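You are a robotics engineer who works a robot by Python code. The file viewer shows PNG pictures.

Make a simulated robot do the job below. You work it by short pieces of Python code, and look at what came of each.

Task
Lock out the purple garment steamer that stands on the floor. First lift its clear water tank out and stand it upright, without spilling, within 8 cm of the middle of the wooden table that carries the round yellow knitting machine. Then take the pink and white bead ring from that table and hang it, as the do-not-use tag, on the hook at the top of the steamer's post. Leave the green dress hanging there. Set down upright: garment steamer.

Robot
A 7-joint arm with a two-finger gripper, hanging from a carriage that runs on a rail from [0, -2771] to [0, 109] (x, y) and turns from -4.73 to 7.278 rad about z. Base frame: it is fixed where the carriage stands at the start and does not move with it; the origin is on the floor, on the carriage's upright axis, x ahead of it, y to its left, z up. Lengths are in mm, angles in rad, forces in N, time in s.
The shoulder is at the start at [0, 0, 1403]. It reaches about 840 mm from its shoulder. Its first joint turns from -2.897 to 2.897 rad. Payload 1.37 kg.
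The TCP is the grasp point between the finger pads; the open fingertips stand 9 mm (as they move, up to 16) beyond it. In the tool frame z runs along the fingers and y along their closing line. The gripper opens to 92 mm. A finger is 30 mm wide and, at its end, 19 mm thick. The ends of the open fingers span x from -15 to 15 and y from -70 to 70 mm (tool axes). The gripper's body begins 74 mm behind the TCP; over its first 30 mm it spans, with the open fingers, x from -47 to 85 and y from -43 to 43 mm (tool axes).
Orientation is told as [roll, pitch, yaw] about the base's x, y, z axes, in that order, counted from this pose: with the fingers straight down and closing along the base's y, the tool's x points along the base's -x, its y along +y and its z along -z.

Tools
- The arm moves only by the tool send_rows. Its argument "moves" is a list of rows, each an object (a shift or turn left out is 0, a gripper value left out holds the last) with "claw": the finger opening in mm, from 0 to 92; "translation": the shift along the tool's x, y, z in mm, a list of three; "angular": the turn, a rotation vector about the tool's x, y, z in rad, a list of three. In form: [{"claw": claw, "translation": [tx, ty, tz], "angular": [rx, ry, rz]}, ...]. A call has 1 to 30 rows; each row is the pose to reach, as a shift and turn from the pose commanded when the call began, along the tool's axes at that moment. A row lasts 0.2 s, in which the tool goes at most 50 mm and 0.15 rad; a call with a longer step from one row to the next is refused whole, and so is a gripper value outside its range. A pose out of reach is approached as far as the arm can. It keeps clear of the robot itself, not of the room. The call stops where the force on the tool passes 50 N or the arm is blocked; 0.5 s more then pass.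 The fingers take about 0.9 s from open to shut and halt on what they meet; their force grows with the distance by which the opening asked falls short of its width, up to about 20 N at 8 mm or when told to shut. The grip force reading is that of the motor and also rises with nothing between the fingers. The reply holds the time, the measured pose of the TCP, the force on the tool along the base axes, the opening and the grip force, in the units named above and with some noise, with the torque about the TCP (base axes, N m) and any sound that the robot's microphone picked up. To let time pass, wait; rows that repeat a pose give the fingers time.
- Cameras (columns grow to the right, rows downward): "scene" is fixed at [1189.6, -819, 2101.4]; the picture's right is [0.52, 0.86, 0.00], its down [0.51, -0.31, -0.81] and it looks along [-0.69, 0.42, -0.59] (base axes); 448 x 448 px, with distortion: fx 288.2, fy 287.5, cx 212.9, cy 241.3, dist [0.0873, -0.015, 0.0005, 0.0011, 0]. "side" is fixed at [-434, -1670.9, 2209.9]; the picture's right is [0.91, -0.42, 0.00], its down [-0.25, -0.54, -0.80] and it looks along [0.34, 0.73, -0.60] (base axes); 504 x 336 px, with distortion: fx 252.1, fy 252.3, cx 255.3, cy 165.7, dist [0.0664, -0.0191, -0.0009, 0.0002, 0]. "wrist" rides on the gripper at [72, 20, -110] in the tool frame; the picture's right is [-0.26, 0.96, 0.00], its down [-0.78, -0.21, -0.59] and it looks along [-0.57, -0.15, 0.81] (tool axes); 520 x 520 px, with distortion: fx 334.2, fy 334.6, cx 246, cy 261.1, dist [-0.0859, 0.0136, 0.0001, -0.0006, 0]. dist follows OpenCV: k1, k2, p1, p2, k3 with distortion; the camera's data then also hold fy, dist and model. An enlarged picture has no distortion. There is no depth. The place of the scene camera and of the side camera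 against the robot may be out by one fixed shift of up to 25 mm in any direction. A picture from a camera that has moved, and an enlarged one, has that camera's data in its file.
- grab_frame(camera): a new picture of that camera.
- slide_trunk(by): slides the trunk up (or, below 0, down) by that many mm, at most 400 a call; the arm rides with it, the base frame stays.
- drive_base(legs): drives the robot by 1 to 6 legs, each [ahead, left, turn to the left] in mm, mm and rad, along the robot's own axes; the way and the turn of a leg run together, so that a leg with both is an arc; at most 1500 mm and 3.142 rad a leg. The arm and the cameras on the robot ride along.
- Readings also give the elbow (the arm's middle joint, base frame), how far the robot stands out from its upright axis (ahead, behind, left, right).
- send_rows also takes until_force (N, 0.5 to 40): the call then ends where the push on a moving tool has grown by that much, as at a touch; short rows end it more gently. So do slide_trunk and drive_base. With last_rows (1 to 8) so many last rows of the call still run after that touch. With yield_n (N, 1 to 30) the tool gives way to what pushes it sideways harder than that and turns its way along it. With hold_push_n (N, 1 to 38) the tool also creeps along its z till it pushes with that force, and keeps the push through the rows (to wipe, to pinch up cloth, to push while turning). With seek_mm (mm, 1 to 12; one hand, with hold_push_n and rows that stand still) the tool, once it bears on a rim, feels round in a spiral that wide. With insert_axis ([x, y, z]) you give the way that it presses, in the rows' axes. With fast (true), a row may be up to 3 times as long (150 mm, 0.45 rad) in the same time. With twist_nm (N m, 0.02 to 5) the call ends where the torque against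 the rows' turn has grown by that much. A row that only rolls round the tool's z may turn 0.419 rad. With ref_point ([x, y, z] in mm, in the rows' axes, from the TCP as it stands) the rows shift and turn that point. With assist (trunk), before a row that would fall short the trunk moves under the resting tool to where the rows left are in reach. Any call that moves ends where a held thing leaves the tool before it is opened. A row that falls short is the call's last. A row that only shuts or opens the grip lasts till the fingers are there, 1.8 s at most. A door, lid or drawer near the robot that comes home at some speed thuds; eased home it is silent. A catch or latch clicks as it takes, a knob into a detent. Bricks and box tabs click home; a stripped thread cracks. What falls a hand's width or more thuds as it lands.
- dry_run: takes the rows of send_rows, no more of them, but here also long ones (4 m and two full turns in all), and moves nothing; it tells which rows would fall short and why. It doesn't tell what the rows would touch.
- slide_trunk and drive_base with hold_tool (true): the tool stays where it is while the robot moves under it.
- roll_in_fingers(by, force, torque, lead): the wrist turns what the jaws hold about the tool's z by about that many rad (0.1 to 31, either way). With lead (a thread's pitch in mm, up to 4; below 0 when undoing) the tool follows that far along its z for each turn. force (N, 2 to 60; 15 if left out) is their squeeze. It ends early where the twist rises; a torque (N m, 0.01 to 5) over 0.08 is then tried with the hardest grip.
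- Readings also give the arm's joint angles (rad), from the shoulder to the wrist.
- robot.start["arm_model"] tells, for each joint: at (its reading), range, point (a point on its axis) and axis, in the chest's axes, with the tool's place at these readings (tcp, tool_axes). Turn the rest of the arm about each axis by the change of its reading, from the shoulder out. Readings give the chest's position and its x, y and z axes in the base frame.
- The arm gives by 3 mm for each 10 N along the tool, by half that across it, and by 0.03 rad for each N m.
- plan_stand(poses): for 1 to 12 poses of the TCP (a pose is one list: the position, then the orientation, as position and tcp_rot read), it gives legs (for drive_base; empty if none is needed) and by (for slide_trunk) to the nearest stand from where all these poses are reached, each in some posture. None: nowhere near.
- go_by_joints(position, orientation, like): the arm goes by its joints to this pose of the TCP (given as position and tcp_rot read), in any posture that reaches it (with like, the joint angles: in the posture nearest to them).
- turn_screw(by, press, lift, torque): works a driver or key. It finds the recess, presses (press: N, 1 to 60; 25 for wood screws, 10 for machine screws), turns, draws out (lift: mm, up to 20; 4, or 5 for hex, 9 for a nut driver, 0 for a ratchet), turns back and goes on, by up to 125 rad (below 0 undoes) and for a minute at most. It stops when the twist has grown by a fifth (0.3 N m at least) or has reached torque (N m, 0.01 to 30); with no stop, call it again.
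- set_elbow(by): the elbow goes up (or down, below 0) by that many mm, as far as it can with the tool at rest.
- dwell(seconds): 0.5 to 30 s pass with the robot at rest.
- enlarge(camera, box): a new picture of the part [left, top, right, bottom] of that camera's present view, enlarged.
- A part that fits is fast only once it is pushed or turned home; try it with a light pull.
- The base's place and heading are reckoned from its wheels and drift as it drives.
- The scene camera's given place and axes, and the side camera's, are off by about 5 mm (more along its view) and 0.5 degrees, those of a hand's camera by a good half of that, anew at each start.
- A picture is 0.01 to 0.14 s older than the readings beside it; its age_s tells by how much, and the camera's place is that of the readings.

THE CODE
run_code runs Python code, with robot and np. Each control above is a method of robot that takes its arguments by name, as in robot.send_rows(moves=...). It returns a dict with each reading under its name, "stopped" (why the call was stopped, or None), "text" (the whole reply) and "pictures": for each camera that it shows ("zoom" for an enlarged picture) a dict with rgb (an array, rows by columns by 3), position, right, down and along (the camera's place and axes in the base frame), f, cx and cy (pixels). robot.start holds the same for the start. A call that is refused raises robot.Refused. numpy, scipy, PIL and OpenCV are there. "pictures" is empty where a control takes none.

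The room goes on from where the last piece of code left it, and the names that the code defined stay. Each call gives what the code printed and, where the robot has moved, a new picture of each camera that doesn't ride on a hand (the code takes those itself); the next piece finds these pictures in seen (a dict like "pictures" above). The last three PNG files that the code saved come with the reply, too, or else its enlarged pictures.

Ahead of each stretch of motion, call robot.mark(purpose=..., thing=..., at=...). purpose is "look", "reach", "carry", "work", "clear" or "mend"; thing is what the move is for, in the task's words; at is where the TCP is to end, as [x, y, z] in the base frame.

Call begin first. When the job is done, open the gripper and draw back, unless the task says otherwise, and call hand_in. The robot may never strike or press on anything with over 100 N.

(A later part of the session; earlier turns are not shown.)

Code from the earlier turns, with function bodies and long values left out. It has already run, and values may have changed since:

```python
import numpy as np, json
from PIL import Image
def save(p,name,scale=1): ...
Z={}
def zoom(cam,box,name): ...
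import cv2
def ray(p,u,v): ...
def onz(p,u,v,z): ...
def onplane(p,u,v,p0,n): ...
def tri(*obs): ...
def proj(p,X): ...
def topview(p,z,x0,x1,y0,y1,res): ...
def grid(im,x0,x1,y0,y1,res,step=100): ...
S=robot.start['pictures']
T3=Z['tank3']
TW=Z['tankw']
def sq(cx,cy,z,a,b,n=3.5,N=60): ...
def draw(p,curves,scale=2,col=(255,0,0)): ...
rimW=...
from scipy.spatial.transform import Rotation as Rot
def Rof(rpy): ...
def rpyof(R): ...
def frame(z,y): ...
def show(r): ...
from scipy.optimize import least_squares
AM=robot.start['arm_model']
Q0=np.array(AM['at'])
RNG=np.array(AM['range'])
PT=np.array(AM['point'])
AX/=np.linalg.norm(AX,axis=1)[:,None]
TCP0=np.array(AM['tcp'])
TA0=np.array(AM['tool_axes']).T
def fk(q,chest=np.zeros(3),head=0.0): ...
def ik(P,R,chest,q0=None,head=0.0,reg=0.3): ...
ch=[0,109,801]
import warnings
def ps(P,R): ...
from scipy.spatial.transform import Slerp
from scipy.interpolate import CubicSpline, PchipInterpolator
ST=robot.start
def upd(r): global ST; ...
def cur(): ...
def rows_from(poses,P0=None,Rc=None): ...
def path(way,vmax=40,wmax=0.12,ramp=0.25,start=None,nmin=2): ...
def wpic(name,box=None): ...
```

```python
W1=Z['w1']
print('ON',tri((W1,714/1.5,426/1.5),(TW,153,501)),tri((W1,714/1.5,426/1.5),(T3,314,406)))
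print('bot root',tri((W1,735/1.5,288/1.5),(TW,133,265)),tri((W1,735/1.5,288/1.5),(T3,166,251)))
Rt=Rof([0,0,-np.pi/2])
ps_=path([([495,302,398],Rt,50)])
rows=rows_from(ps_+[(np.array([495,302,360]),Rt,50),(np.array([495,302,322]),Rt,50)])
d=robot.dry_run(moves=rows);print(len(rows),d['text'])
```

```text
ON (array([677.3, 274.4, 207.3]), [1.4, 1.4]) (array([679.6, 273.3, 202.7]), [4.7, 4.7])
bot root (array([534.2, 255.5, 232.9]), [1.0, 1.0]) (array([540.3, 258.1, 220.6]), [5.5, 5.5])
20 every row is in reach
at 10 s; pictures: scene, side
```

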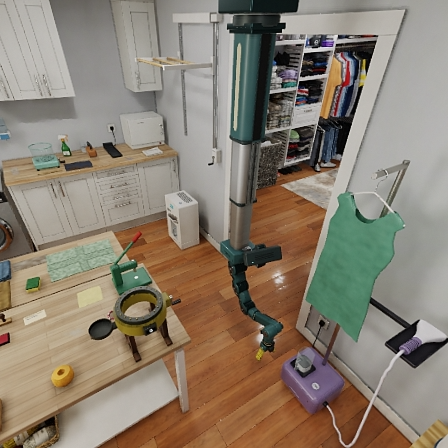

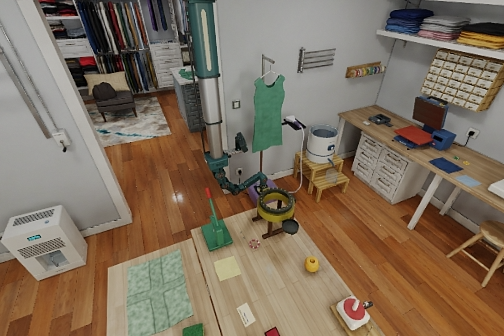

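```python
robot.mark(purpose='reach',thing='clear water tank',at=[493,300,415])
upd(robot.send_rows(moves=rows_from(path([([493,300,415],Rt,50)],wmax=0.135))))
W2=wpic('w2')
zoom('scene',[270,320,340,390],'tank5')
```

```text
stopped: None t 13.6 pos [495.1, 300.4, 413.4] rot [-0.005, -0.002, -1.572] F [-0.1, 0.2, 0.2] T [0.01, -0.01, 0.02] open 50.4 gf 2.5
  q [-0.487, 0.717, 0.075, 1.019, 0.002, -1.815, 2.061] elbow [209.1, 213.0, 601.4] chest [0.6, 106.0, 805.1] base [-2.1, 109.0, 0.0] trunk [-2.0, 658.0]
   ["joints allow a turn about the tool's z of: [0.873, -5.061]"]
tank5 (448, 448, 3) {'position': array([1189.6, -819. , 2101.4]), 'right': array([0.5175, 0.8557, 0.    ]), 'down': array([ 0.5057, -0.3059, -0.8067]), 'along': array([-0.6902,  0.4175, -0.591 ]), 'f': 1884.6, 'cx': -363.9, 'cy': -503.5, 'age_s': 0.037}
at 14 s; pictures: scene, side, w2.png, tank5.png
```

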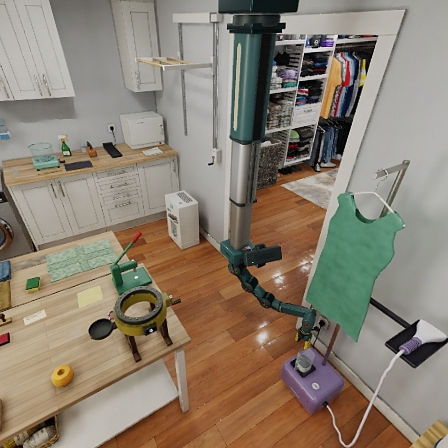

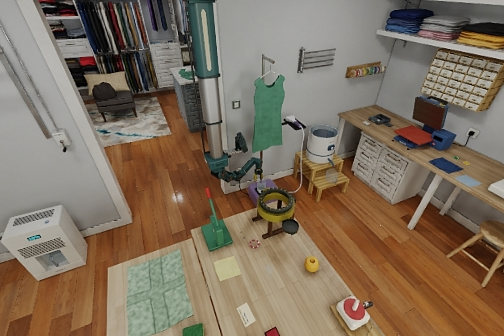

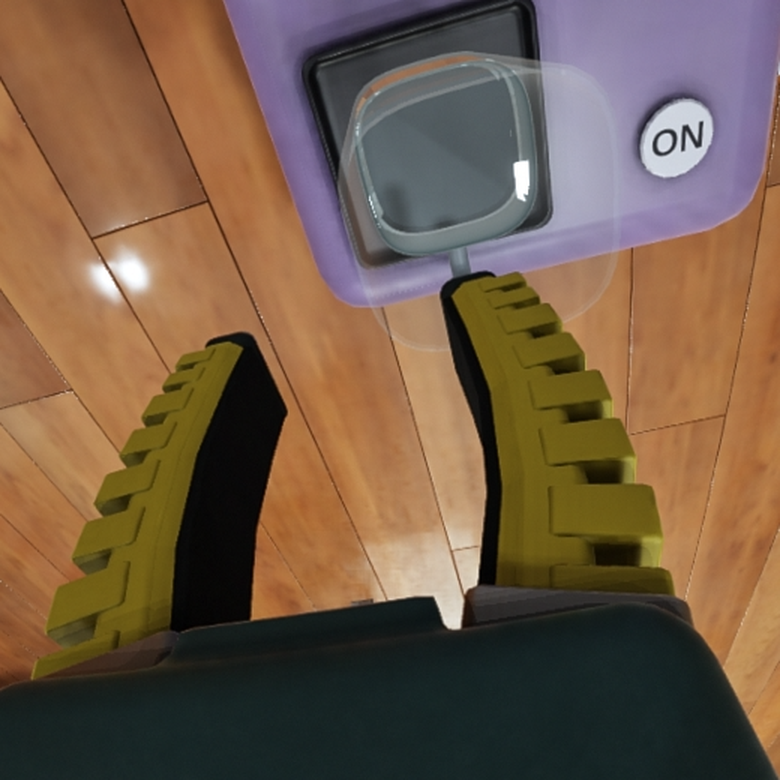

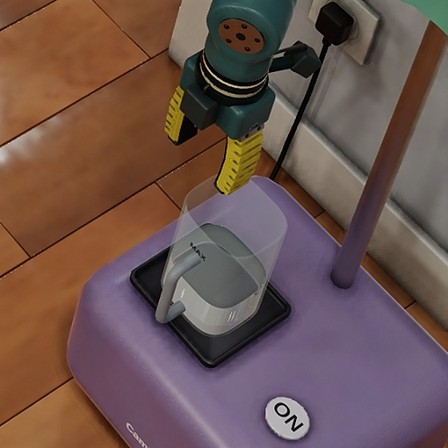

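```python
g=cv2.cvtColor(W2['rgb'],cv2.COLOR_RGB2LAB);cl=cv2.createCLAHE(4,(6,6));g[...,0]=cl.apply(g[...,0]);e=cv2.cvtColor(g,cv2.COLOR_LAB2RGB)
Image.fromarray(e[0:260,180:460]).resize((1120,1040),Image.BICUBIC).save('w2e.png')
rim2=np.array([(339,180),(345,235),(362,285),(385,335),(410,349),(440,352),(570,320),(603,293),(617,240),(619,170),(611,105),(595,75),(565,63),(530,60)])/1.5
for z in (345,355,365,375):
    a=np.array([onz(TW,u,v,z) for u,v in rimW]);b=np.array([onz(W2,u,v,z) for u,v in rim2])
    print(z,'TW',a.min(0)[:2].round(),a.max(0)[:2].round(),'W2',b.min(0)[:2].round(),b.max(0)[:2].round())
print('ON',tri((W2,677/1.5,138/1.5),(W1,714/1.5,426/1.5)),tri((W2,677/1.5,138/1.5),(TW,153,501)))
print('tray -x+y',tri((W2,308/1.5,62/1.5),(TW,324,82)),'+x-y',tri((W2,549/1.5,222/1.5),(TW,99,379)))
```

```text
345 TW [494. 265.] [585. 355.] W2 [488. 259.] [586. 355.]
355 TW [492. 261.] [582. 349.] W2 [490. 265.] [581. 356.]
365 TW [491. 257.] [579. 344.] W2 [491. 272.] [577. 357.]
375 TW [489. 253.] [576. 339.] W2 [493. 278.] [573. 358.]
ON (array([680.1, 279.3, 202.4]), [1.6, 1.6]) (array([682.8, 277.7, 193.8]), [0.1, 0.1])
tray -x+y (array([478. , 370.5, 195.6]), [2.1, 2.1]) +x-y (array([599. , 245.2, 198.1]), [0.0, 0.0])
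at 14 s; pictures: w2e.png
```

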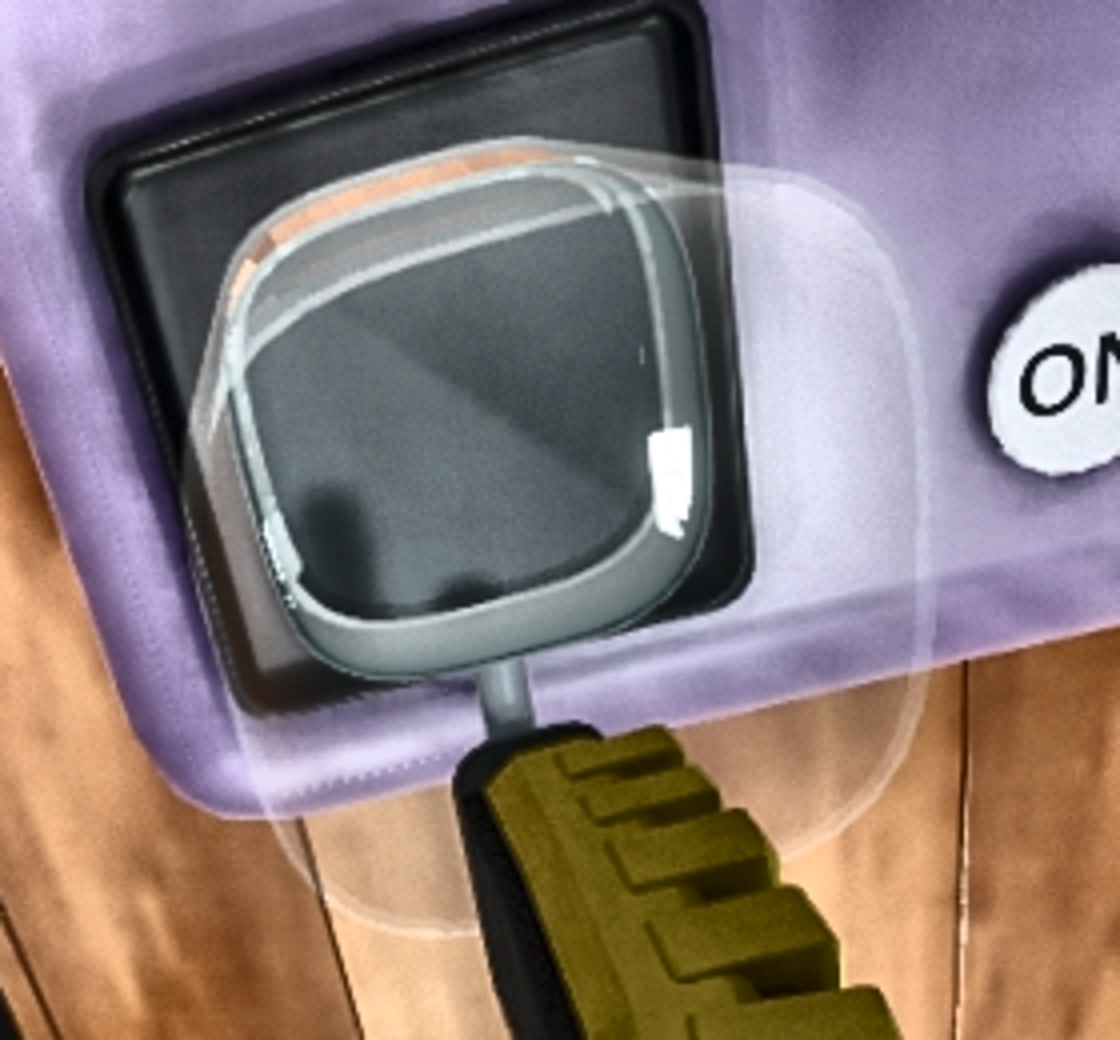

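```python
G=np.array([490.,308.,325.])
robot.mark(purpose='reach',thing='clear water tank',at=G.tolist())
pp=path([([490,307,370],Rt,40),(G,Rt,40)],vmax=24)
upd(robot.send_rows(moves=rows_from(pp)))
W3=wpic('w3')
```

```text
stopped: None t 14.9 pos [489.7, 307.5, 325.2] rot [0.004, 0.0, -1.575] F [0.2, 0.5, -0.7] T [-0.02, 0.01, -0.05] open 40.7 gf 2.5
  q [-0.506, 0.756, -0.047, 0.82, 0.0, -1.525, 2.08] elbow [205.6, 222.2, 591.9] chest [0.7, 106.2, 805.1] base [-2.1, 109.0, 0.0] trunk [-2.0, 658.0]
   ["joints allow a turn about the tool's z of: [0.873, -5.061]"]
at 15 s; pictures: scene, side, w3.png
```

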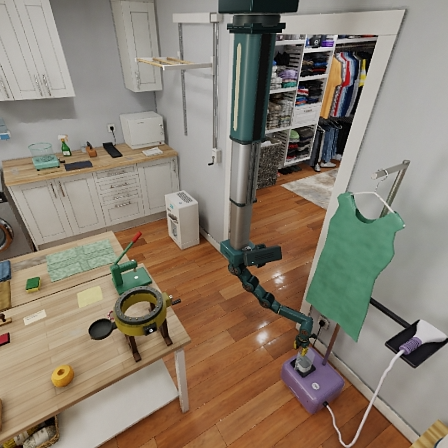

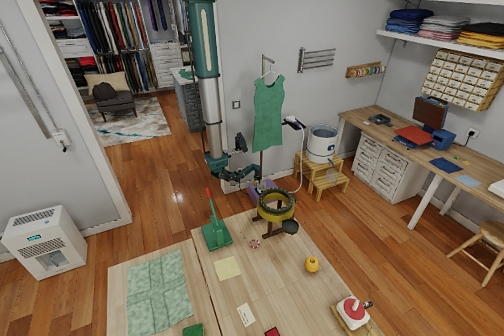

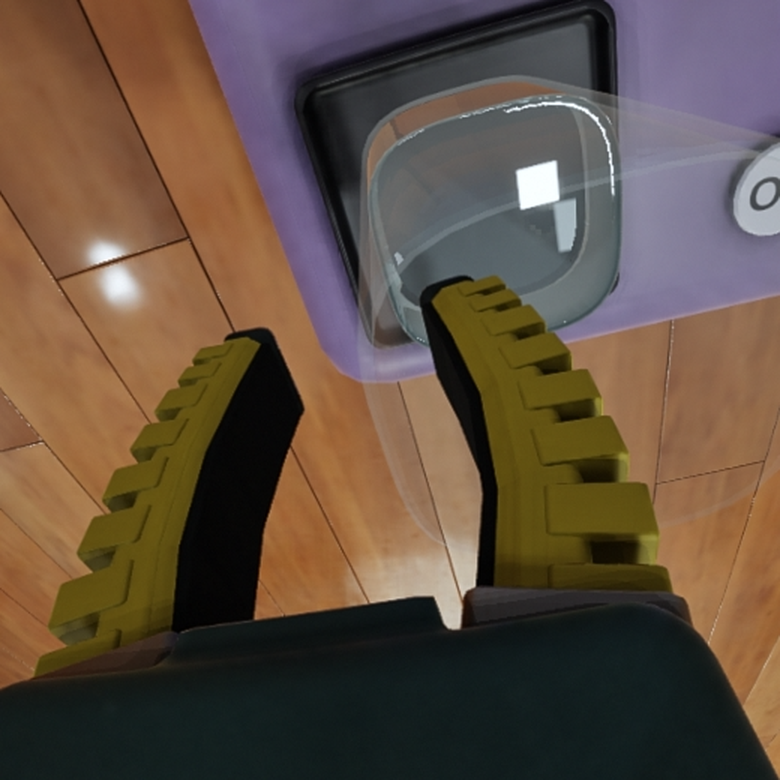

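```python
P,R=cur()
def toolpt(p,u,v,x,P=P,R=R):
    X=onplane(p,u,v,P+R[:,0]*x,R[:,0]);return (R.T@(X-P)).round(1)
for uv in [(303,408),(287,455),(268,520),(258,580),(254,618)]: print('L far',toolpt(W3,uv[0]/1.5,uv[1]/1.5,-15))
for uv in [(272,330)]: print('L near',toolpt(W3,uv[0]/1.5,uv[1]/1.5,15))
for uv in [(420,297),(445,345),(465,395),(482,480),(479,580)]: print('R near',toolpt(W3,uv[0]/1.5,uv[1]/1.5,15))
for uv in [(437,372),(460,430),(480,480)]: print('R far',toolpt(W3,uv[0]/1.5,uv[1]/1.5,-15))
for uv in [(367,400),(385,450),(410,510),(365,300)]: print('rim',onz(W3,uv[0]/1.5,uv[1]/1.5,350).round(1))
zoom('wrist',[80,160,480,460],'fing')
zoom('scene',[285,335,325,375],'tank6')
```

```text
L far [-15.  -27.8  13.3]
L far [-15.  -30.3  -7.2]
L far [-15.  -32.1 -29.7]
L far [-15.  -31.7 -46.5]
L far [-15.  -31.  -55.5]
L near [ 15.  -25.7   9.8]
R near [15.  15.1  7.9]
R near [ 15.   18.3 -17.4]
R near [ 15.   19.8 -35.8]
R near [ 15.   19.1 -57. ]
R near [ 15.   15.8 -73.4]
R far [-15.   14.8  16.8]
R far [-15.   17.8 -11.1]
R far [-15.   19.8 -29.3]
rim [489.6 318.1 350. ]
rim [489.7 303.2 350. ]
rim [490.7 281.5 350. ]
rim [495.4 340.4 350. ]
fing (520, 520, 3) {'position': array([506.5, 379.6, 434.7]), 'right': array([ 0.9644, -0.2646,  0.0043]), 'down': array([-0.2164, -0.7791,  0.5884]), 'along': array([-0.1524, -0.5684, -0.8086]), 'f': 407.0, 'cx': 212.6, 'cy': 194.4, 'age_s': 0.055}
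tank6 (448, 448, 3) {'position': array([1189.6, -819. , 2101.4]), 'right': array([0.5175, 0.8557, 0.    ]), 'down': array([ 0.5057, -0.3059, -0.8067]), 'along': array([-0.6902,  0.4175, -0.591 ]), 'f': 3293.0, 'cx': -804.6, 'cy': -1048.9, 'age_s': 0.041}
at 15 s; pictures: fing.png, tank6.png
```

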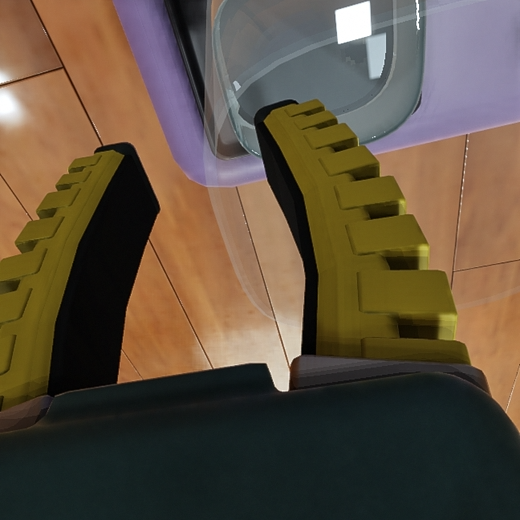

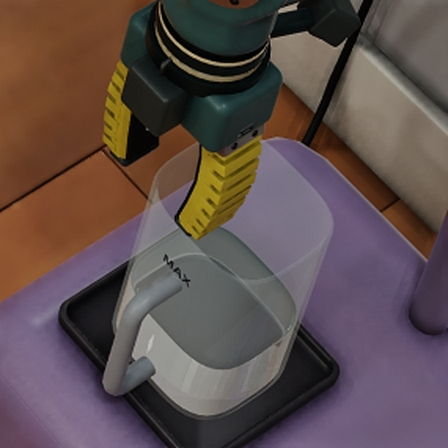

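```python
zoom('wrist',[130,200,230,300],'fl')
zoom('wrist',[255,170,355,270],'fr')
Image.fromarray(np.hstack([cv2.convertScaleAbs(Z['fl']['rgb'],alpha=1.8),cv2.convertScaleAbs(Z['fr']['rgb'],alpha=1.8)])).save('flr.png')
```

```text
fl (520, 520, 3) {'position': array([506.5, 379.6, 434.7]), 'right': array([ 0.9644, -0.2646,  0.0043]), 'down': array([-0.2164, -0.7791,  0.5884]), 'along': array([-0.1524, -0.5684, -0.8086]), 'f': 1712.9, 'cx': 601.8, 'cy': 317.7, 'age_s': 0.055}
fr (520, 520, 3) {'position': array([506.5, 379.6, 434.7]), 'right': array([ 0.9644, -0.2646,  0.0043]), 'down': array([-0.2164, -0.7791,  0.5884]), 'along': array([-0.1524, -0.5684, -0.8086]), 'f': 1708.1, 'cx': -46.3, 'cy': 473.4, 'age_s': 0.055}
at 15 s; pictures: fl.png, fr.png, flr.png
```

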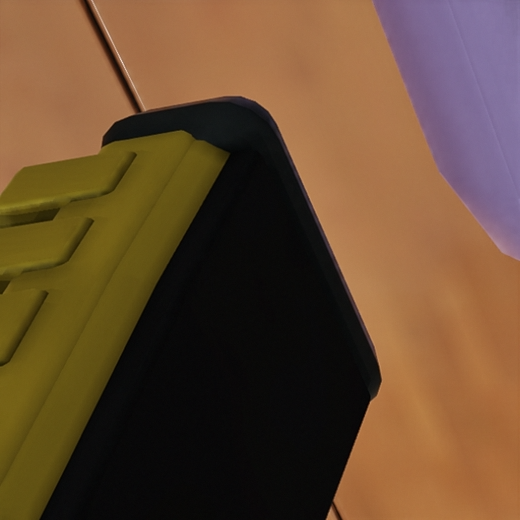

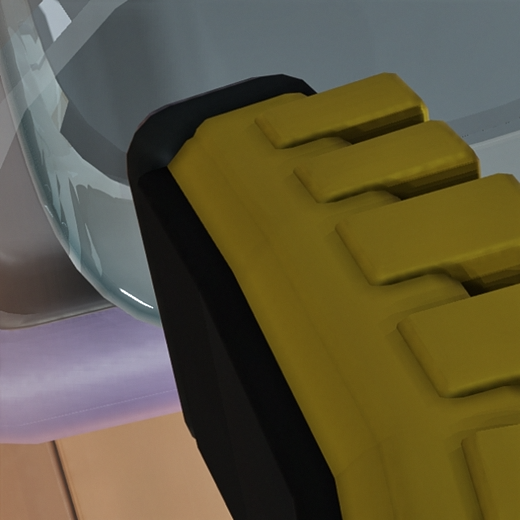

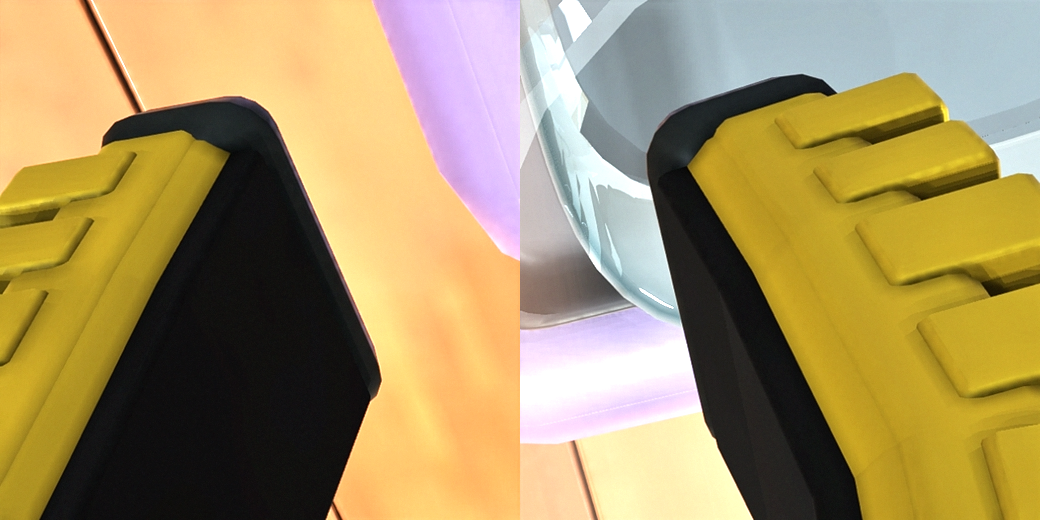

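```python
for dx in (-3,0,3):
  print('dx',dx)
  for nm,l,r_,x in (('near',(230,153),(168,166),15),('far',(371,401),(196,438),-15),('kink',(150,295),(232,272),15)):
    a=toolpt(Z['fl'],*l,x+dx);b=toolpt(Z['fr'],*r_,x+dx);print(' ',nm,a,b,'mid y',(a[1]+b[1])/2,'gap',b[1]-a[1])
```

```text
dx -3
  near [ 12.  -30.2   9.5] [12.  17.7  9.8] mid y -6.25 gap 47.9
  far [-18.  -29.4  13.5] [-18.   15.1  15.9] mid y -7.1499999999999995 gap 44.5
  kink [ 12.  -32.8  -9.2] [12.  20.3 -7.8] mid y -6.249999999999998 gap 53.099999999999994
dx 0
  near [ 15.  -27.8   3.6] [15.  17.7  3.8] mid y -5.050000000000001 gap 45.5
  far [-15.  -27.8   9.4] [-15.   15.2  11.8] mid y -6.300000000000001 gap 43.0
  kink [ 15.  -30.3 -14.2] [ 15.   20.1 -12.9] mid y -5.1 gap 50.400000000000006
dx 3
  near [ 18.  -25.5  -2.4] [18.  17.6 -2.1] mid y -3.9499999999999993 gap 43.1
  far [-12.  -26.3   5.3] [-12.   15.2   7.6] mid y -5.550000000000001 gap 41.5
  kink [ 18.  -27.9 -19.2] [ 18.   20.  -17.9] mid y -3.9499999999999993 gap 47.9
at 15 s; pictures: none, as the robot has not moved
```

```python
G=np.array([495.5,308.,324.])
robot.mark(purpose='reach',thing='clear water tank',at=G.tolist())
upd(robot.send_rows(moves=rows_from([(G,Rt,22),(G,Rt,0)])))
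W4=wpic('w4')
zoom('scene',[285,335,325,375],'tank7')
```

```text
stopped: None t 15.8 pos [496.0, 307.9, 324.6] rot [0.005, -0.001, -1.567] F [0.6, 0.3, 1.3] T [0.0, 0.0, 0.02] open 0.0 gf 16.8
  q [-0.503, 0.801, -0.065, 0.764, -0.002, -1.497, 2.07] elbow [215.3, 222.6, 606.5] chest [0.8, 106.1, 805.1] base [-2.1, 109.0, 0.0] trunk [-2.0, 658.0]
   ["joints allow a turn about the tool's z of: [0.873, -5.061]"]
tank7 (448, 448, 3) {'position': array([1189.6, -819. , 2101.4]), 'right': array([0.5175, 0.8557, 0.    ]), 'down': array([ 0.5057, -0.3059, -0.8067]), 'along': array([-0.6902,  0.4175, -0.591 ]), 'f': 3293.0, 'cx': -804.6, 'cy': -1048.9, 'age_s': 0.028}
at 16 s; pictures: scene, side, w4.png, tank7.png
```

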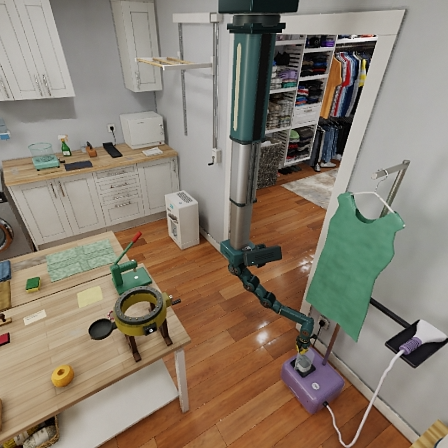

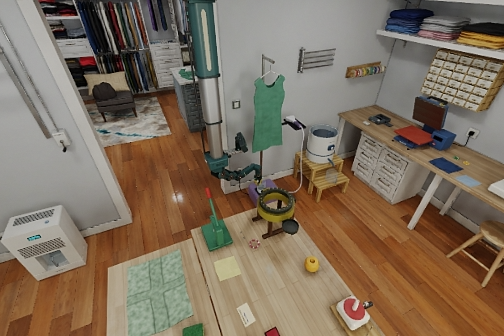

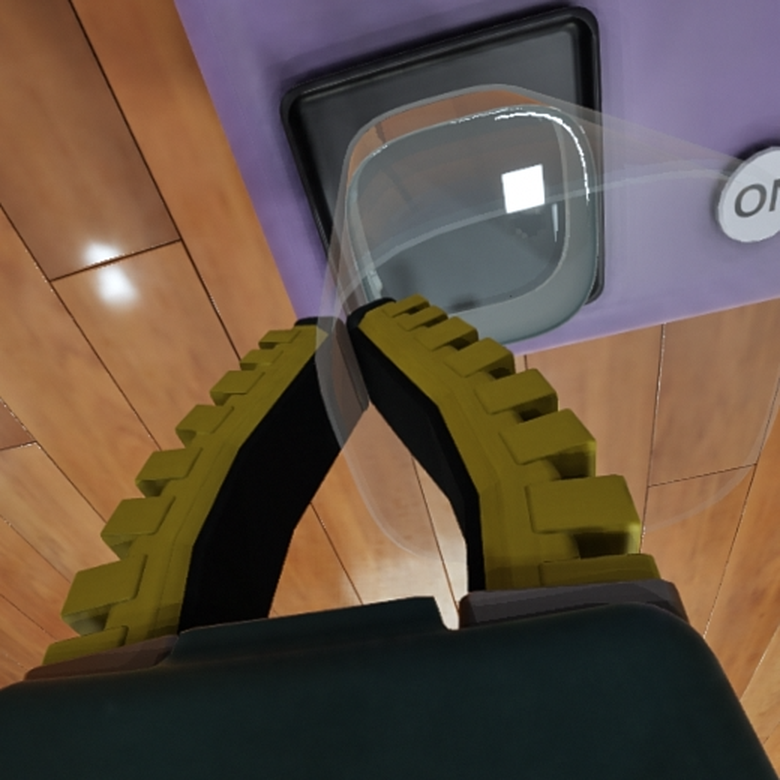

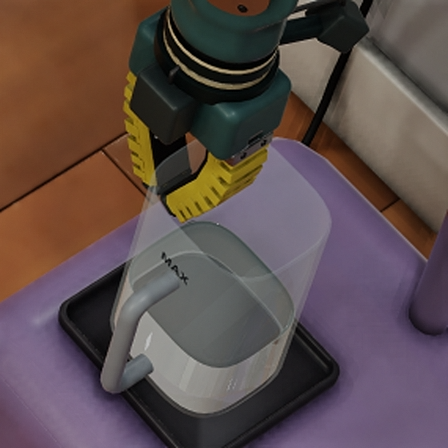

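```python
P,R=cur()
CAMOFF=np.array([0,5.0,0])
def tp(p,uv,x,s=1.5): return toolpt(p,uv[0]/s,uv[1]/s,x,P,R)+CAMOFF
zoom('wrist',[190,180,350,400],'fc');save({'rgb':cv2.convertScaleAbs(Z['fc']['rgb'],alpha=2.0)},'fcb.png',2)
for uv in [(357,326),(438,405),(478,490),(486,588)]: print('R near yellow edge',tp(W4,uv,15))
for uv in [(369,401),(410,448),(452,508),(467,545),(468,590)]: print('R far',tp(W4,uv,-15))
for uv in [(368,408),(295,528),(268,615)]: print('L far',tp(W4,uv,-15))
for uv in [(318,352),(240,445),(195,548),(178,630)]: print('L near yellow edge',tp(W4,uv,15))
```

```text
fc (520, 520, 3) {'position': array([512.2, 379.9, 434.5]), 'right': array([ 0.9662, -0.2578,  0.0039]), 'down': array([-0.2106, -0.7802,  0.589 ]), 'along': array([-0.1488, -0.57  , -0.8081]), 'f': 775.3, 'cx': 202.4, 'cy': 190.5, 'age_s': 0.042}
R near yellow edge [15.   3.4 -0.6]
R near yellow edge [ 15.   19.5 -37.9]
R near yellow edge [ 15.   23.1 -59.5]
R near yellow edge [ 15.   21.5 -75.3]
R far [-15.   -1.6   8.8]
R far [-15.    9.3 -14.9]
R far [-15.   17.3 -36.6]
R far [-15.   19.1 -46.8]
R far [-15.   17.8 -56.8]
L far [-15.   -1.9   5.5]
L far [-15.  -19.6 -34.4]
L far [-15.  -22.8 -55.9]
L near yellow edge [15.  -6.  -8.8]
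L near yellow edge [ 15.  -19.5 -37.5]
L near yellow edge [ 15.  -22.2 -61.2]
L near yellow edge [ 15.  -20.7 -75.1]
at 16 s; pictures: fc.png, fcb.png
```

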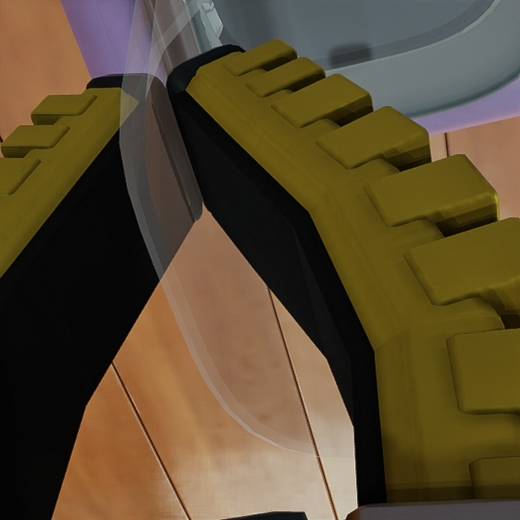

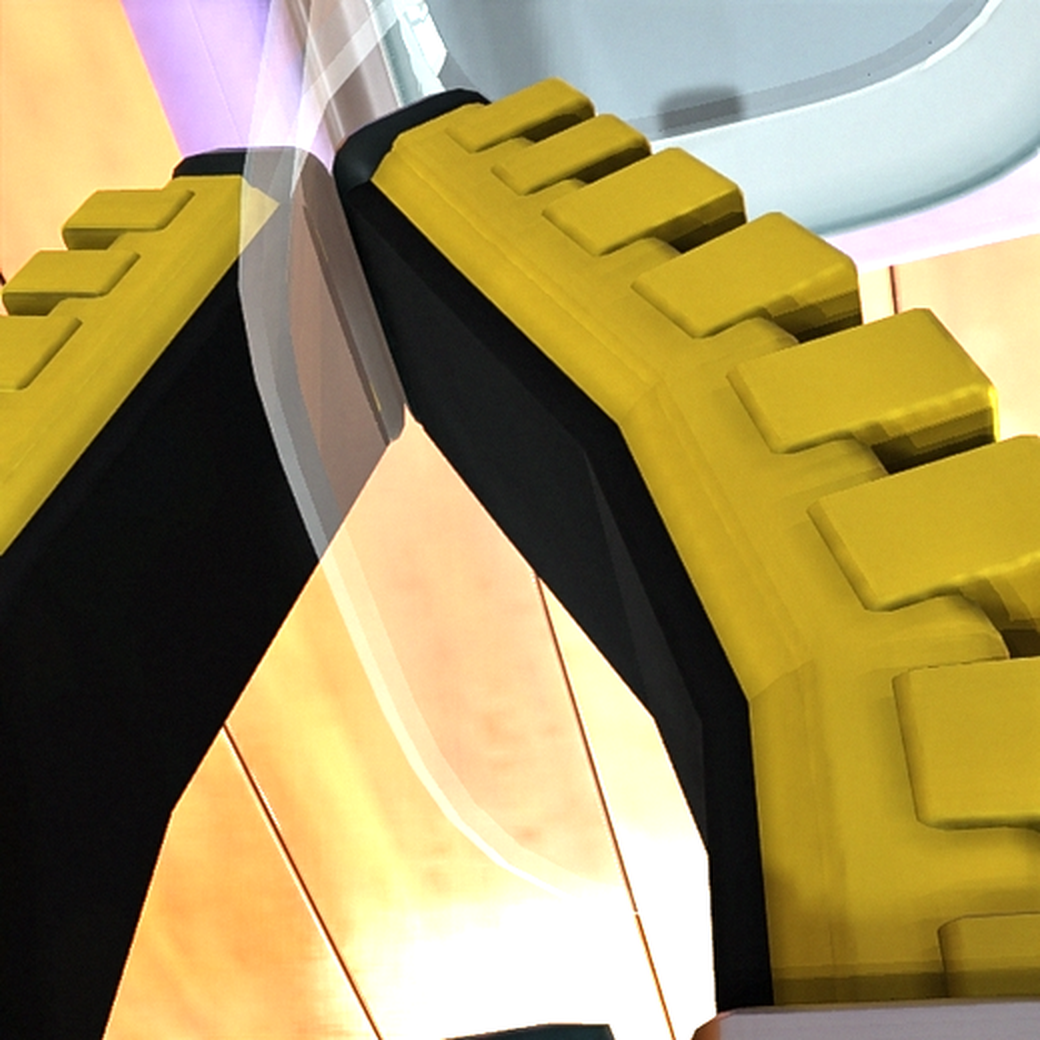

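```python
P,R=cur()
piv=np.array([495.8,308,317.5])
LEAN=np.radians(23)
def leaned(a,dz=0):
    Ry=Rot.from_rotvec([0,-a,0]).as_matrix()
    Rr=Ry@Rt
    return (piv+np.array([0,0,dz])-Rr[:,2]*7,Rr,None)
pp=[leaned(LEAN*f) for f in (0.15,0.45,0.75,0.95)]+[leaned(LEAN,dz) for dz in (2,8,18,30,38,40)]
Rc=pp[-1][1]
robot.mark(purpose='carry',thing='clear water tank',at=pp[-1][0].round().tolist())
upd(robot.send_rows(moves=rows_from(pp)))
W5=wpic('w5')
zoom('scene',[280,325,335,380],'tank8')
zoom('side',[245,162,281,198],'tank9')
```

```text
stopped: None t 18.2 pos [491.8, 307.8, 364.7] rot [0.391, 0.003, -1.57] F [1.0, 0.6, -5.3] T [0.02, 0.2, -0.01] open 1.1 gf 16.8
  q [-0.59, 0.38, 0.093, 1.29, -0.213, -1.433, 2.154] elbow [133.1, 192.1, 537.8] chest [0.4, 106.0, 805.1] base [-2.1, 109.0, 0.0] trunk [-2.0, 658.0]
   ["joints allow a turn about the tool's z of: [0.698, -5.061]"]
tank8 (448, 448, 3) {'position': array([1189.6, -819. , 2101.4]), 'right': array([0.5175, 0.8557, 0.    ]), 'down': array([ 0.5057, -0.3059, -0.8067]), 'along': array([-0.6902,  0.4175, -0.591 ]), 'f': 2395.4, 'cx': -544.2, 'cy': -681.4, 'age_s': 0.036}
tank9 (332, 504, 3) {'position': array([ -434. , -1670.9,  2209.9]), 'right': array([ 0.9082, -0.4186,  0.    ]), 'down': array([-0.2497, -0.5417, -0.8026]), 'along': array([ 0.336 ,  0.7289, -0.5965]), 'f': 2324.6, 'cx': 181.2, 'cy': 34.1, 'age_s': 0.027}
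at 18 s; pictures: scene, side, w5.png, tank8.png, tank9.png
```

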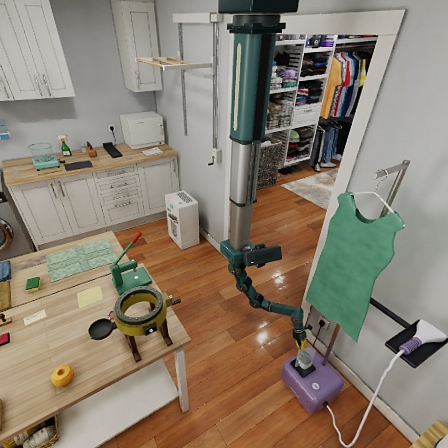

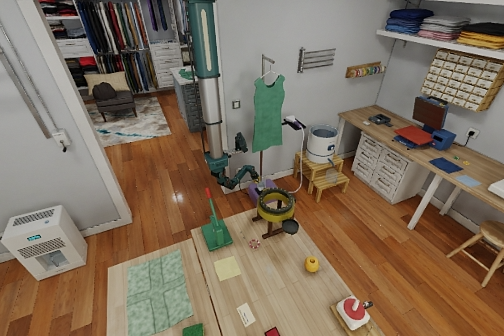

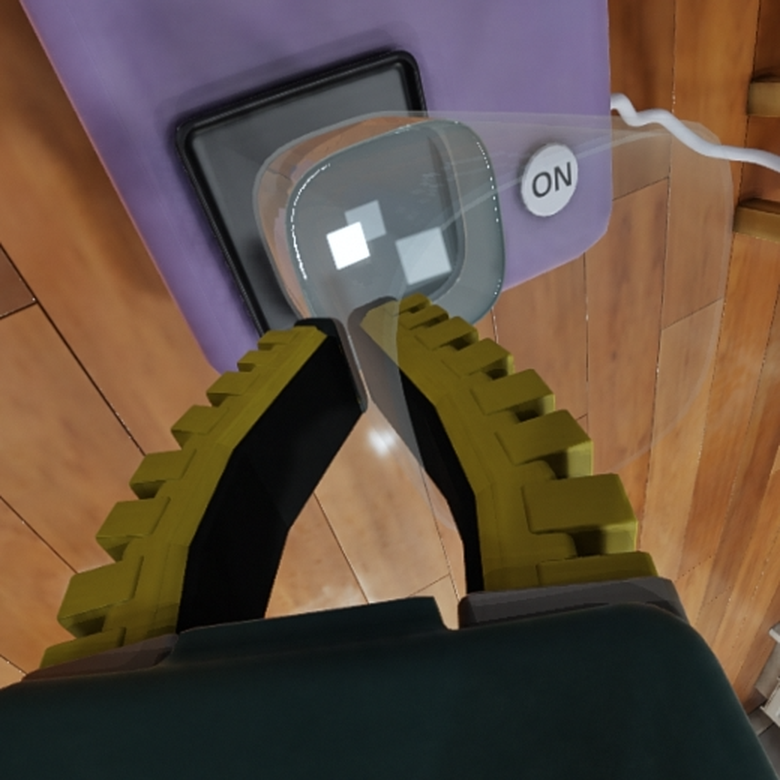

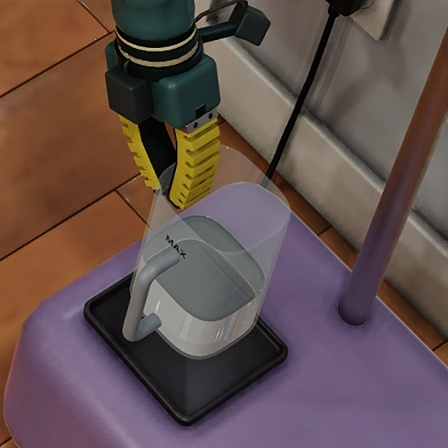

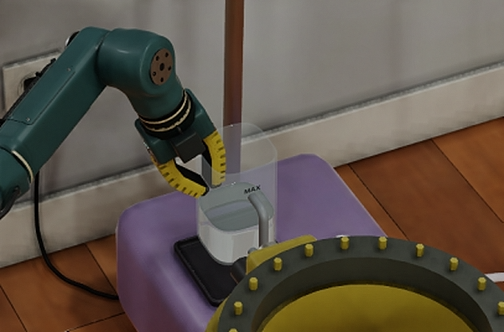

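```python
robot.mark(purpose='carry',thing='clear water tank',at=[450,10,1220])
pp=path([([478,190,430],Rc,None),([450,10,562],Rc,None)],vmax=36,ramp=0.3)
rows=rows_from(pp);d=robot.dry_run(moves=rows);print(len(rows),d['text'])
if 'every row' in d['text']:
    upd(robot.send_rows(moves=rows))
    W6=wpic('w6')
    if ST['stopped'] is None and ST['contact_force'][2]<-3.5:
        upd(robot.slide_trunk(by=400))
        upd(robot.slide_trunk(by=255))
        W7=wpic('w7')
```

```text
15 every row is in reach
stopped: None t 21.8 pos [449.6, 11.3, 560.9] rot [0.407, 0.001, -1.564] F [0.0, 0.0, -4.0] T [0.0, 0.16, 0.03] open 1.1 gf 16.6
  q [0.096, 0.07, 0.752, 1.604, 0.042, -2.021, 1.496] elbow [146.9, 91.2, 570.9] chest [0.2, 106.4, 805.3] base [-2.1, 109.0, 0.0] trunk [-2.0, 658.0]
   ["joints allow a turn about the tool's z of: [1.396, -4.363]"]
stopped: None t 27.3 pos [448.1, 10.6, 959.3] rot [0.407, 0.001, -1.564] F [0.2, 0.4, -4.4] T [-0.03, 0.22, 0.0] open 1.1 gf 16.9
  q [0.096, 0.026, 0.85, 1.538, 0.042, -2.007, 1.496] elbow [143.6, 88.7, 971.7] chest [1.1, 106.0, 1200.7] base [-2.1, 109.0, 0.0] trunk [-402.0, 258.0]
stopped: None t 31.6 pos [449.3, 11.7, 1214.6] rot [0.407, 0.001, -1.564] F [0.6, 0.4, -4.3] T [0.01, 0.23, 0.02] open 1.1 gf 16.8
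  q [0.096, 0.021, 0.866, 1.527, 0.042, -2.007, 1.496] elbow [147.1, 92.1, 1228.1] chest [-0.4, 105.5, 1455.5] base [-2.1, 109.0, 0.0] trunk [-657.0, 3.0]
at 32 s; pictures: scene, side, w6.png, w7.png
```

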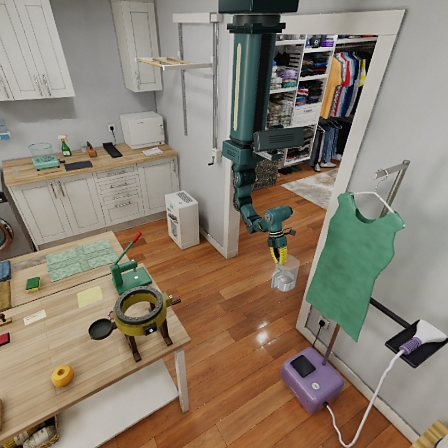

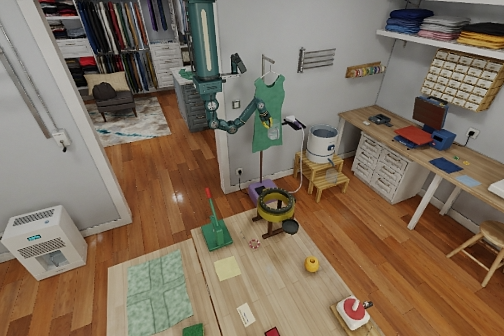

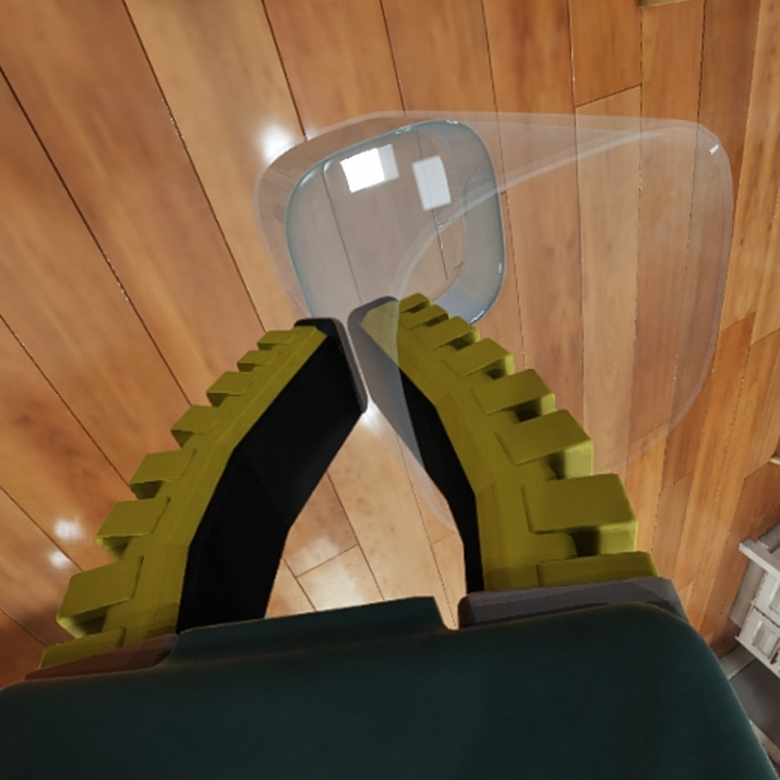

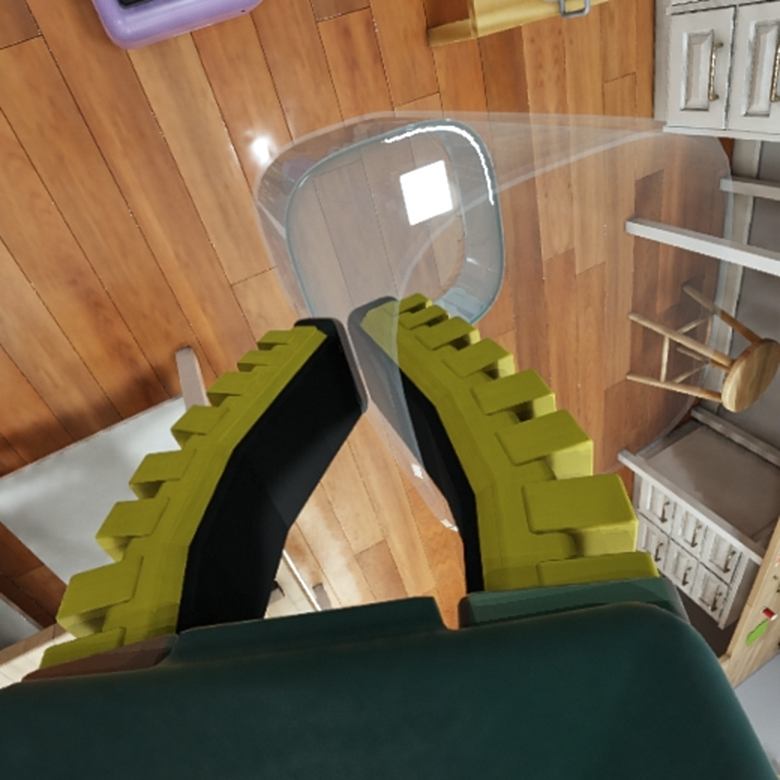

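```python
def fixcam(p,R):
    q=dict(p);q['position']=np.array(p['position'])+R@CAMOFF;return q
P,R=cur()
p=zoom('wrist',[160,350,260,420],'leg');p=fixcam(p,R)
W7f=fixcam(W7,R)
print('near leg',onz(W7f,184/1.5,349/1.5,0),'far',onz(W7f,318/1.5,586/1.5,0))
print('scene near leg',onz(S['scene'],185,410,0))
```

```text
leg (520, 520, 3) {'position': array([ 422.5,   83.9, 1322.4]), 'right': array([ 0.8875, -0.2559,  0.3832]), 'down': array([-0.4236, -0.7801,  0.4604]), 'along': array([ 0.1811, -0.5709, -0.8008]), 'f': 1695.4, 'cx': 447.0, 'cy': -379.3, 'age_s': 0.025}
near leg [ 2.73780160e+02 -4.65827402e+02  2.27373675e-13] far [  273.23034384 -1624.37206505     0.        ]
scene near leg [ 289.13600085 -495.15405134    0.        ]
at 32 s; pictures: leg.png
```

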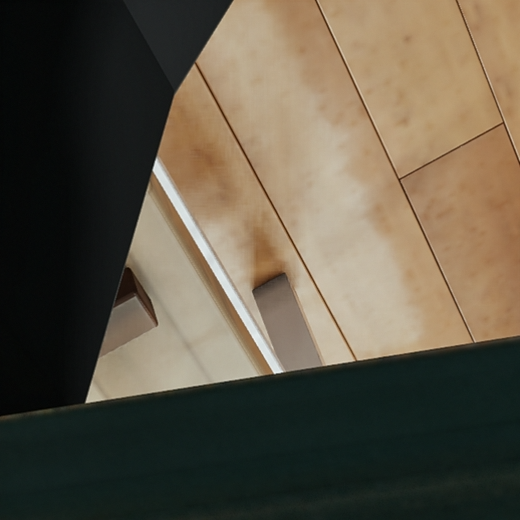

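```python
robot.mark(purpose='carry',thing='clear water tank',at=[450,-800,1215])
upd(robot.drive_base(legs=[[0,-810,0]]))
W8=wpic('w8')
```

```text
stopped: None t 36.0 pos [448.2, -799.5, 1215.1] rot [0.406, -0.003, -1.571] F [0.0, 0.2, -4.7] T [0.01, 0.2, 0.02] open 1.1 gf 17.4
  q [0.096, 0.023, 0.867, 1.525, 0.042, -2.009, 1.496] elbow [145.6, -718.0, 1226.8] chest [-0.0, -702.5, 1453.4] base [1.1, -705.6, -0.001] trunk [-654.0, 6.0]
at 36 s; pictures: scene, side, w8.png
```

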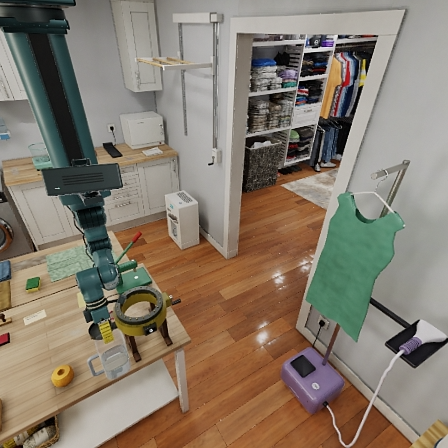

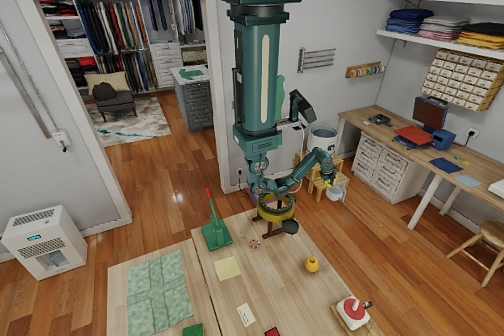

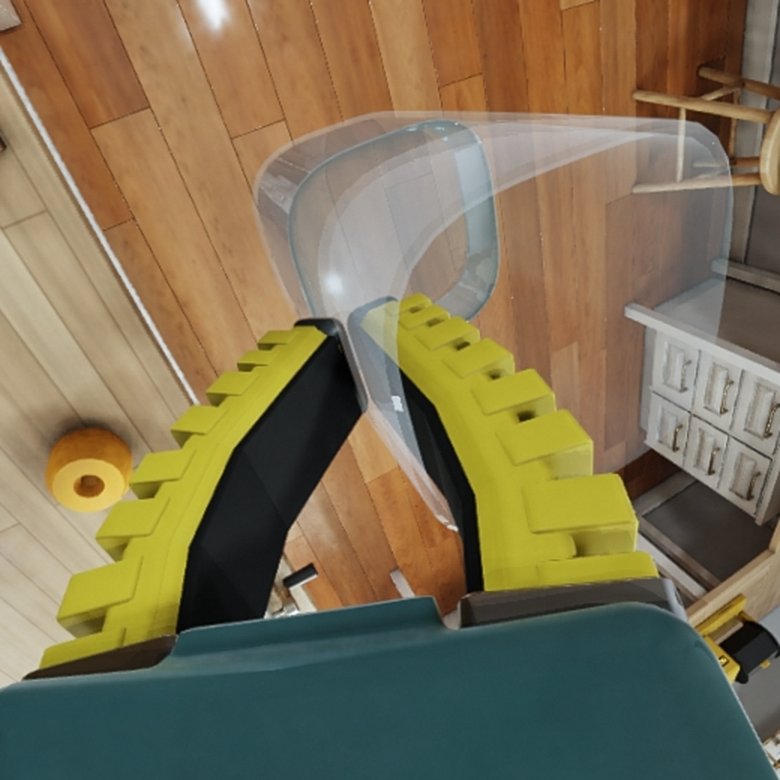

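```python
for zz in (1200,1170,1140):
    pp=path([([270,-1010,(1215+zz)/2],Rc,None),([-48,-1070,zz],Rc,None)],vmax=42,ramp=0.3)
    rows=rows_from(pp);d=robot.dry_run(moves=rows);print(zz,len(rows),d['text'])
q=np.array(ST['joint angles'])
for Pq in ([-48,-1070,1180],[-48,-1070,940]):
    q,e=ik(np.array(Pq),Rc,ST['chest position'],q);print(q.round(2),e,fk(q,ST['chest position'])[2].round())
```

```text
1200 21 would fall short: row 14, 15, 16, 17, 18, 19, 20, 21 (row 14: joint 3, 6 at its end (1 is at the shoulder); short by 29.0 mm and 0.0 rad; no clear posture reaches the last pose from here; it does with the tool turned by [-0.244, 0.0, -0.105] rad about the base axes; with assist the robot looks for a place from which the rows are in reach)
1170 21 would fall short: row 16, 17, 18, 19, 20, 21 (row 16: joint 3, 6 at its end (1 is at the shoulder); short by 38.0 mm and 0.0 rad; no clear posture reaches the last pose from here; it does with the tool turned by [-0.175, -0.192, -0.07] rad about the base axes; with assist the robot looks for a place from which the rows are in reach)
1140 21 every row is in reach
[ 1.77 -0.39  1.66  0.74  0.44 -2.01 -0.  ] 27.714506491273195 [[    0.  -702.  1552.]
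 [    0.  -702.  1453.]
 [   12.  -644.  1309.]
 [  -20.  -800.  1296.]
 [  -40.  -898.  1304.]
 [ -131. -1073.  1366.]
 [ -104. -1076.  1301.]]
[ 1.78 -0.26  1.17  0.55  0.39 -1.55 -0.24] 0.0004466610671639592 [[    0.  -702.  1552.]
 [    0.  -702.  1453.]
 [    8.  -663.  1303.]
 [  -22.  -805.  1235.]
 [  -40.  -892.  1190.]
 [ -135. -1070.  1145.]
 [ -108. -1070.  1081.]]
at 36 s; pictures: scene, side
```

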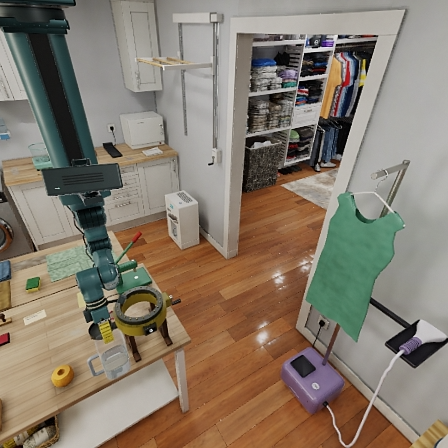

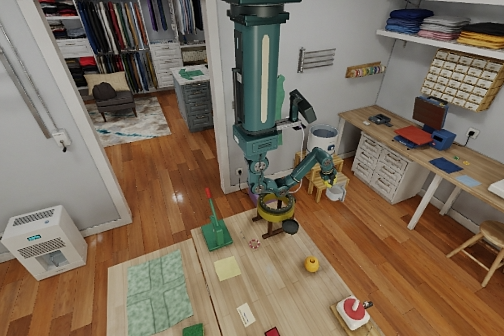

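```python
from matplotlib.path import Path as MP
```

```text
Traceback (most recent call last):
  File "code27", line 2, in <module>
    from matplotlib.path import Path as MP
ModuleNotFoundError: No module named 'matplotlib'
at 36 s; pictures: none, as the robot has not moved
```

```python
mask=np.zeros((780,780),np.uint8)
cv2.fillPoly(mask,[np.array([(0,0),(779,0),(779,700),(740,690),(690,620),(640,560),(640,480),(590,420),(550,375),(470,320),(420,290),(300,315),(240,360),(170,430),(100,530),(55,610),(35,665),(0,680)])],1)
cv2.fillPoly(mask,[np.array([(368,410),(292,530),(270,612),(435,595),(465,595),(465,545),(450,505)])],1)
P,R=cur()
CT={'pos':R.T@(W8['position']-P),'right':R.T@W8['right'],'down':R.T@W8['down'],'along':R.T@W8['along']}
def vcam(P,R):
    c=dict(W8);c['position']=P+R@CT['pos']
    for k in('right','down','along'): c[k]=R@CT[k]
    return c
def Rz(a): return Rot.from_rotvec([0,0,a]).as_matrix()
xs=np.arange(-360,356,20)
for yaw in (0,-20,-40,-60,-90):
  for zz in (1140,1080,1020):
    Rr=Rz(np.radians(yaw))@Rc;Pq=np.array([-3,-1068,zz])-Rz(np.radians(yaw))@np.array([49,0,0])
    out=[]
    for ye in (-1695,-1850):
        uv=proj(vcam(Pq,Rr),np.stack([xs,np.full(len(xs),ye),np.full(len(xs),803)],1))*1.5
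        ok=[(0<=u<779 and 0<=v<779 and mask[int(v),int(u)]>0) for u,v in uv];out.append(sum(ok))
    q,e=ik(Pq,Rr,ST['chest position'],np.array([1.5,-0.2,1.1,0.9,0.2,-1.7,0.3]))
    print(yaw,zz,out,q.round(2),round(e,1))
```

```text
0 1140 [np.int64(5), np.int64(0)] [ 1.79 -0.43  1.66  0.72  0.43 -2.01 -0.05] 0.1
0 1080 [np.int64(0), np.int64(0)] [ 1.79 -0.33  1.24  1.03  0.43 -1.99 -0.06] 0.0
0 1020 [np.int64(2), np.int64(0)] [ 1.79 -0.31  1.12  0.96  0.41 -1.85 -0.12] 0.0
-20 1140 [np.int64(13), np.int64(9)] [ 1.8  -0.58  1.46  1.21  0.44 -2.01  0.33] 0.0
-20 1080 [np.int64(10), np.int64(12)] [ 1.8  -0.55  1.28  1.23  0.42 -1.89  0.27] 0.0
-20 1020 [np.int64(13), np.int64(14)] [ 1.8  -0.53  1.18  1.15  0.4  -1.73  0.2 ] 0.0
-40 1140 [np.int64(21), np.int64(19)] [ 1.75 -0.72  1.36  1.52  0.37 -1.92  0.69] 0.0
-40 1080 [np.int64(17), np.int64(18)] [ 1.75 -0.74  1.26  1.46  0.35 -1.76  0.63] 0.0
-40 1020 [np.int64(15), np.int64(16)] [ 1.75 -0.73  1.18  1.35  0.35 -1.59  0.57] 0.0
-60 1140 [np.int64(27), np.int64(22)] [ 1.62 -0.84  1.27  1.73  0.22 -1.82  1.09] 0.0
-60 1080 [np.int64(22), np.int64(16)] [ 1.62 -0.87  1.19  1.65  0.21 -1.63  1.05] 0.0
-60 1020 [np.int64(17), np.int64(10)] [ 1.62 -0.86  1.13  1.52  0.21 -1.44  1.01] 0.0
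-90 1140 [np.int64(19), np.int64(0)] [ 1.32 -0.84  1.13  1.86 -0.1  -1.76  1.78] 0.0
-90 1080 [np.int64(0), np.int64(0)] [ 1.32 -0.89  1.06  1.77 -0.1  -1.55  1.81] 0.0
-90 1020 [np.int64(0), np.int64(0)] [ 1.32 -0.9   1.    1.64 -0.1  -1.35  1.83] 0.0
at 36 s; pictures: none, as the robot has not moved
```

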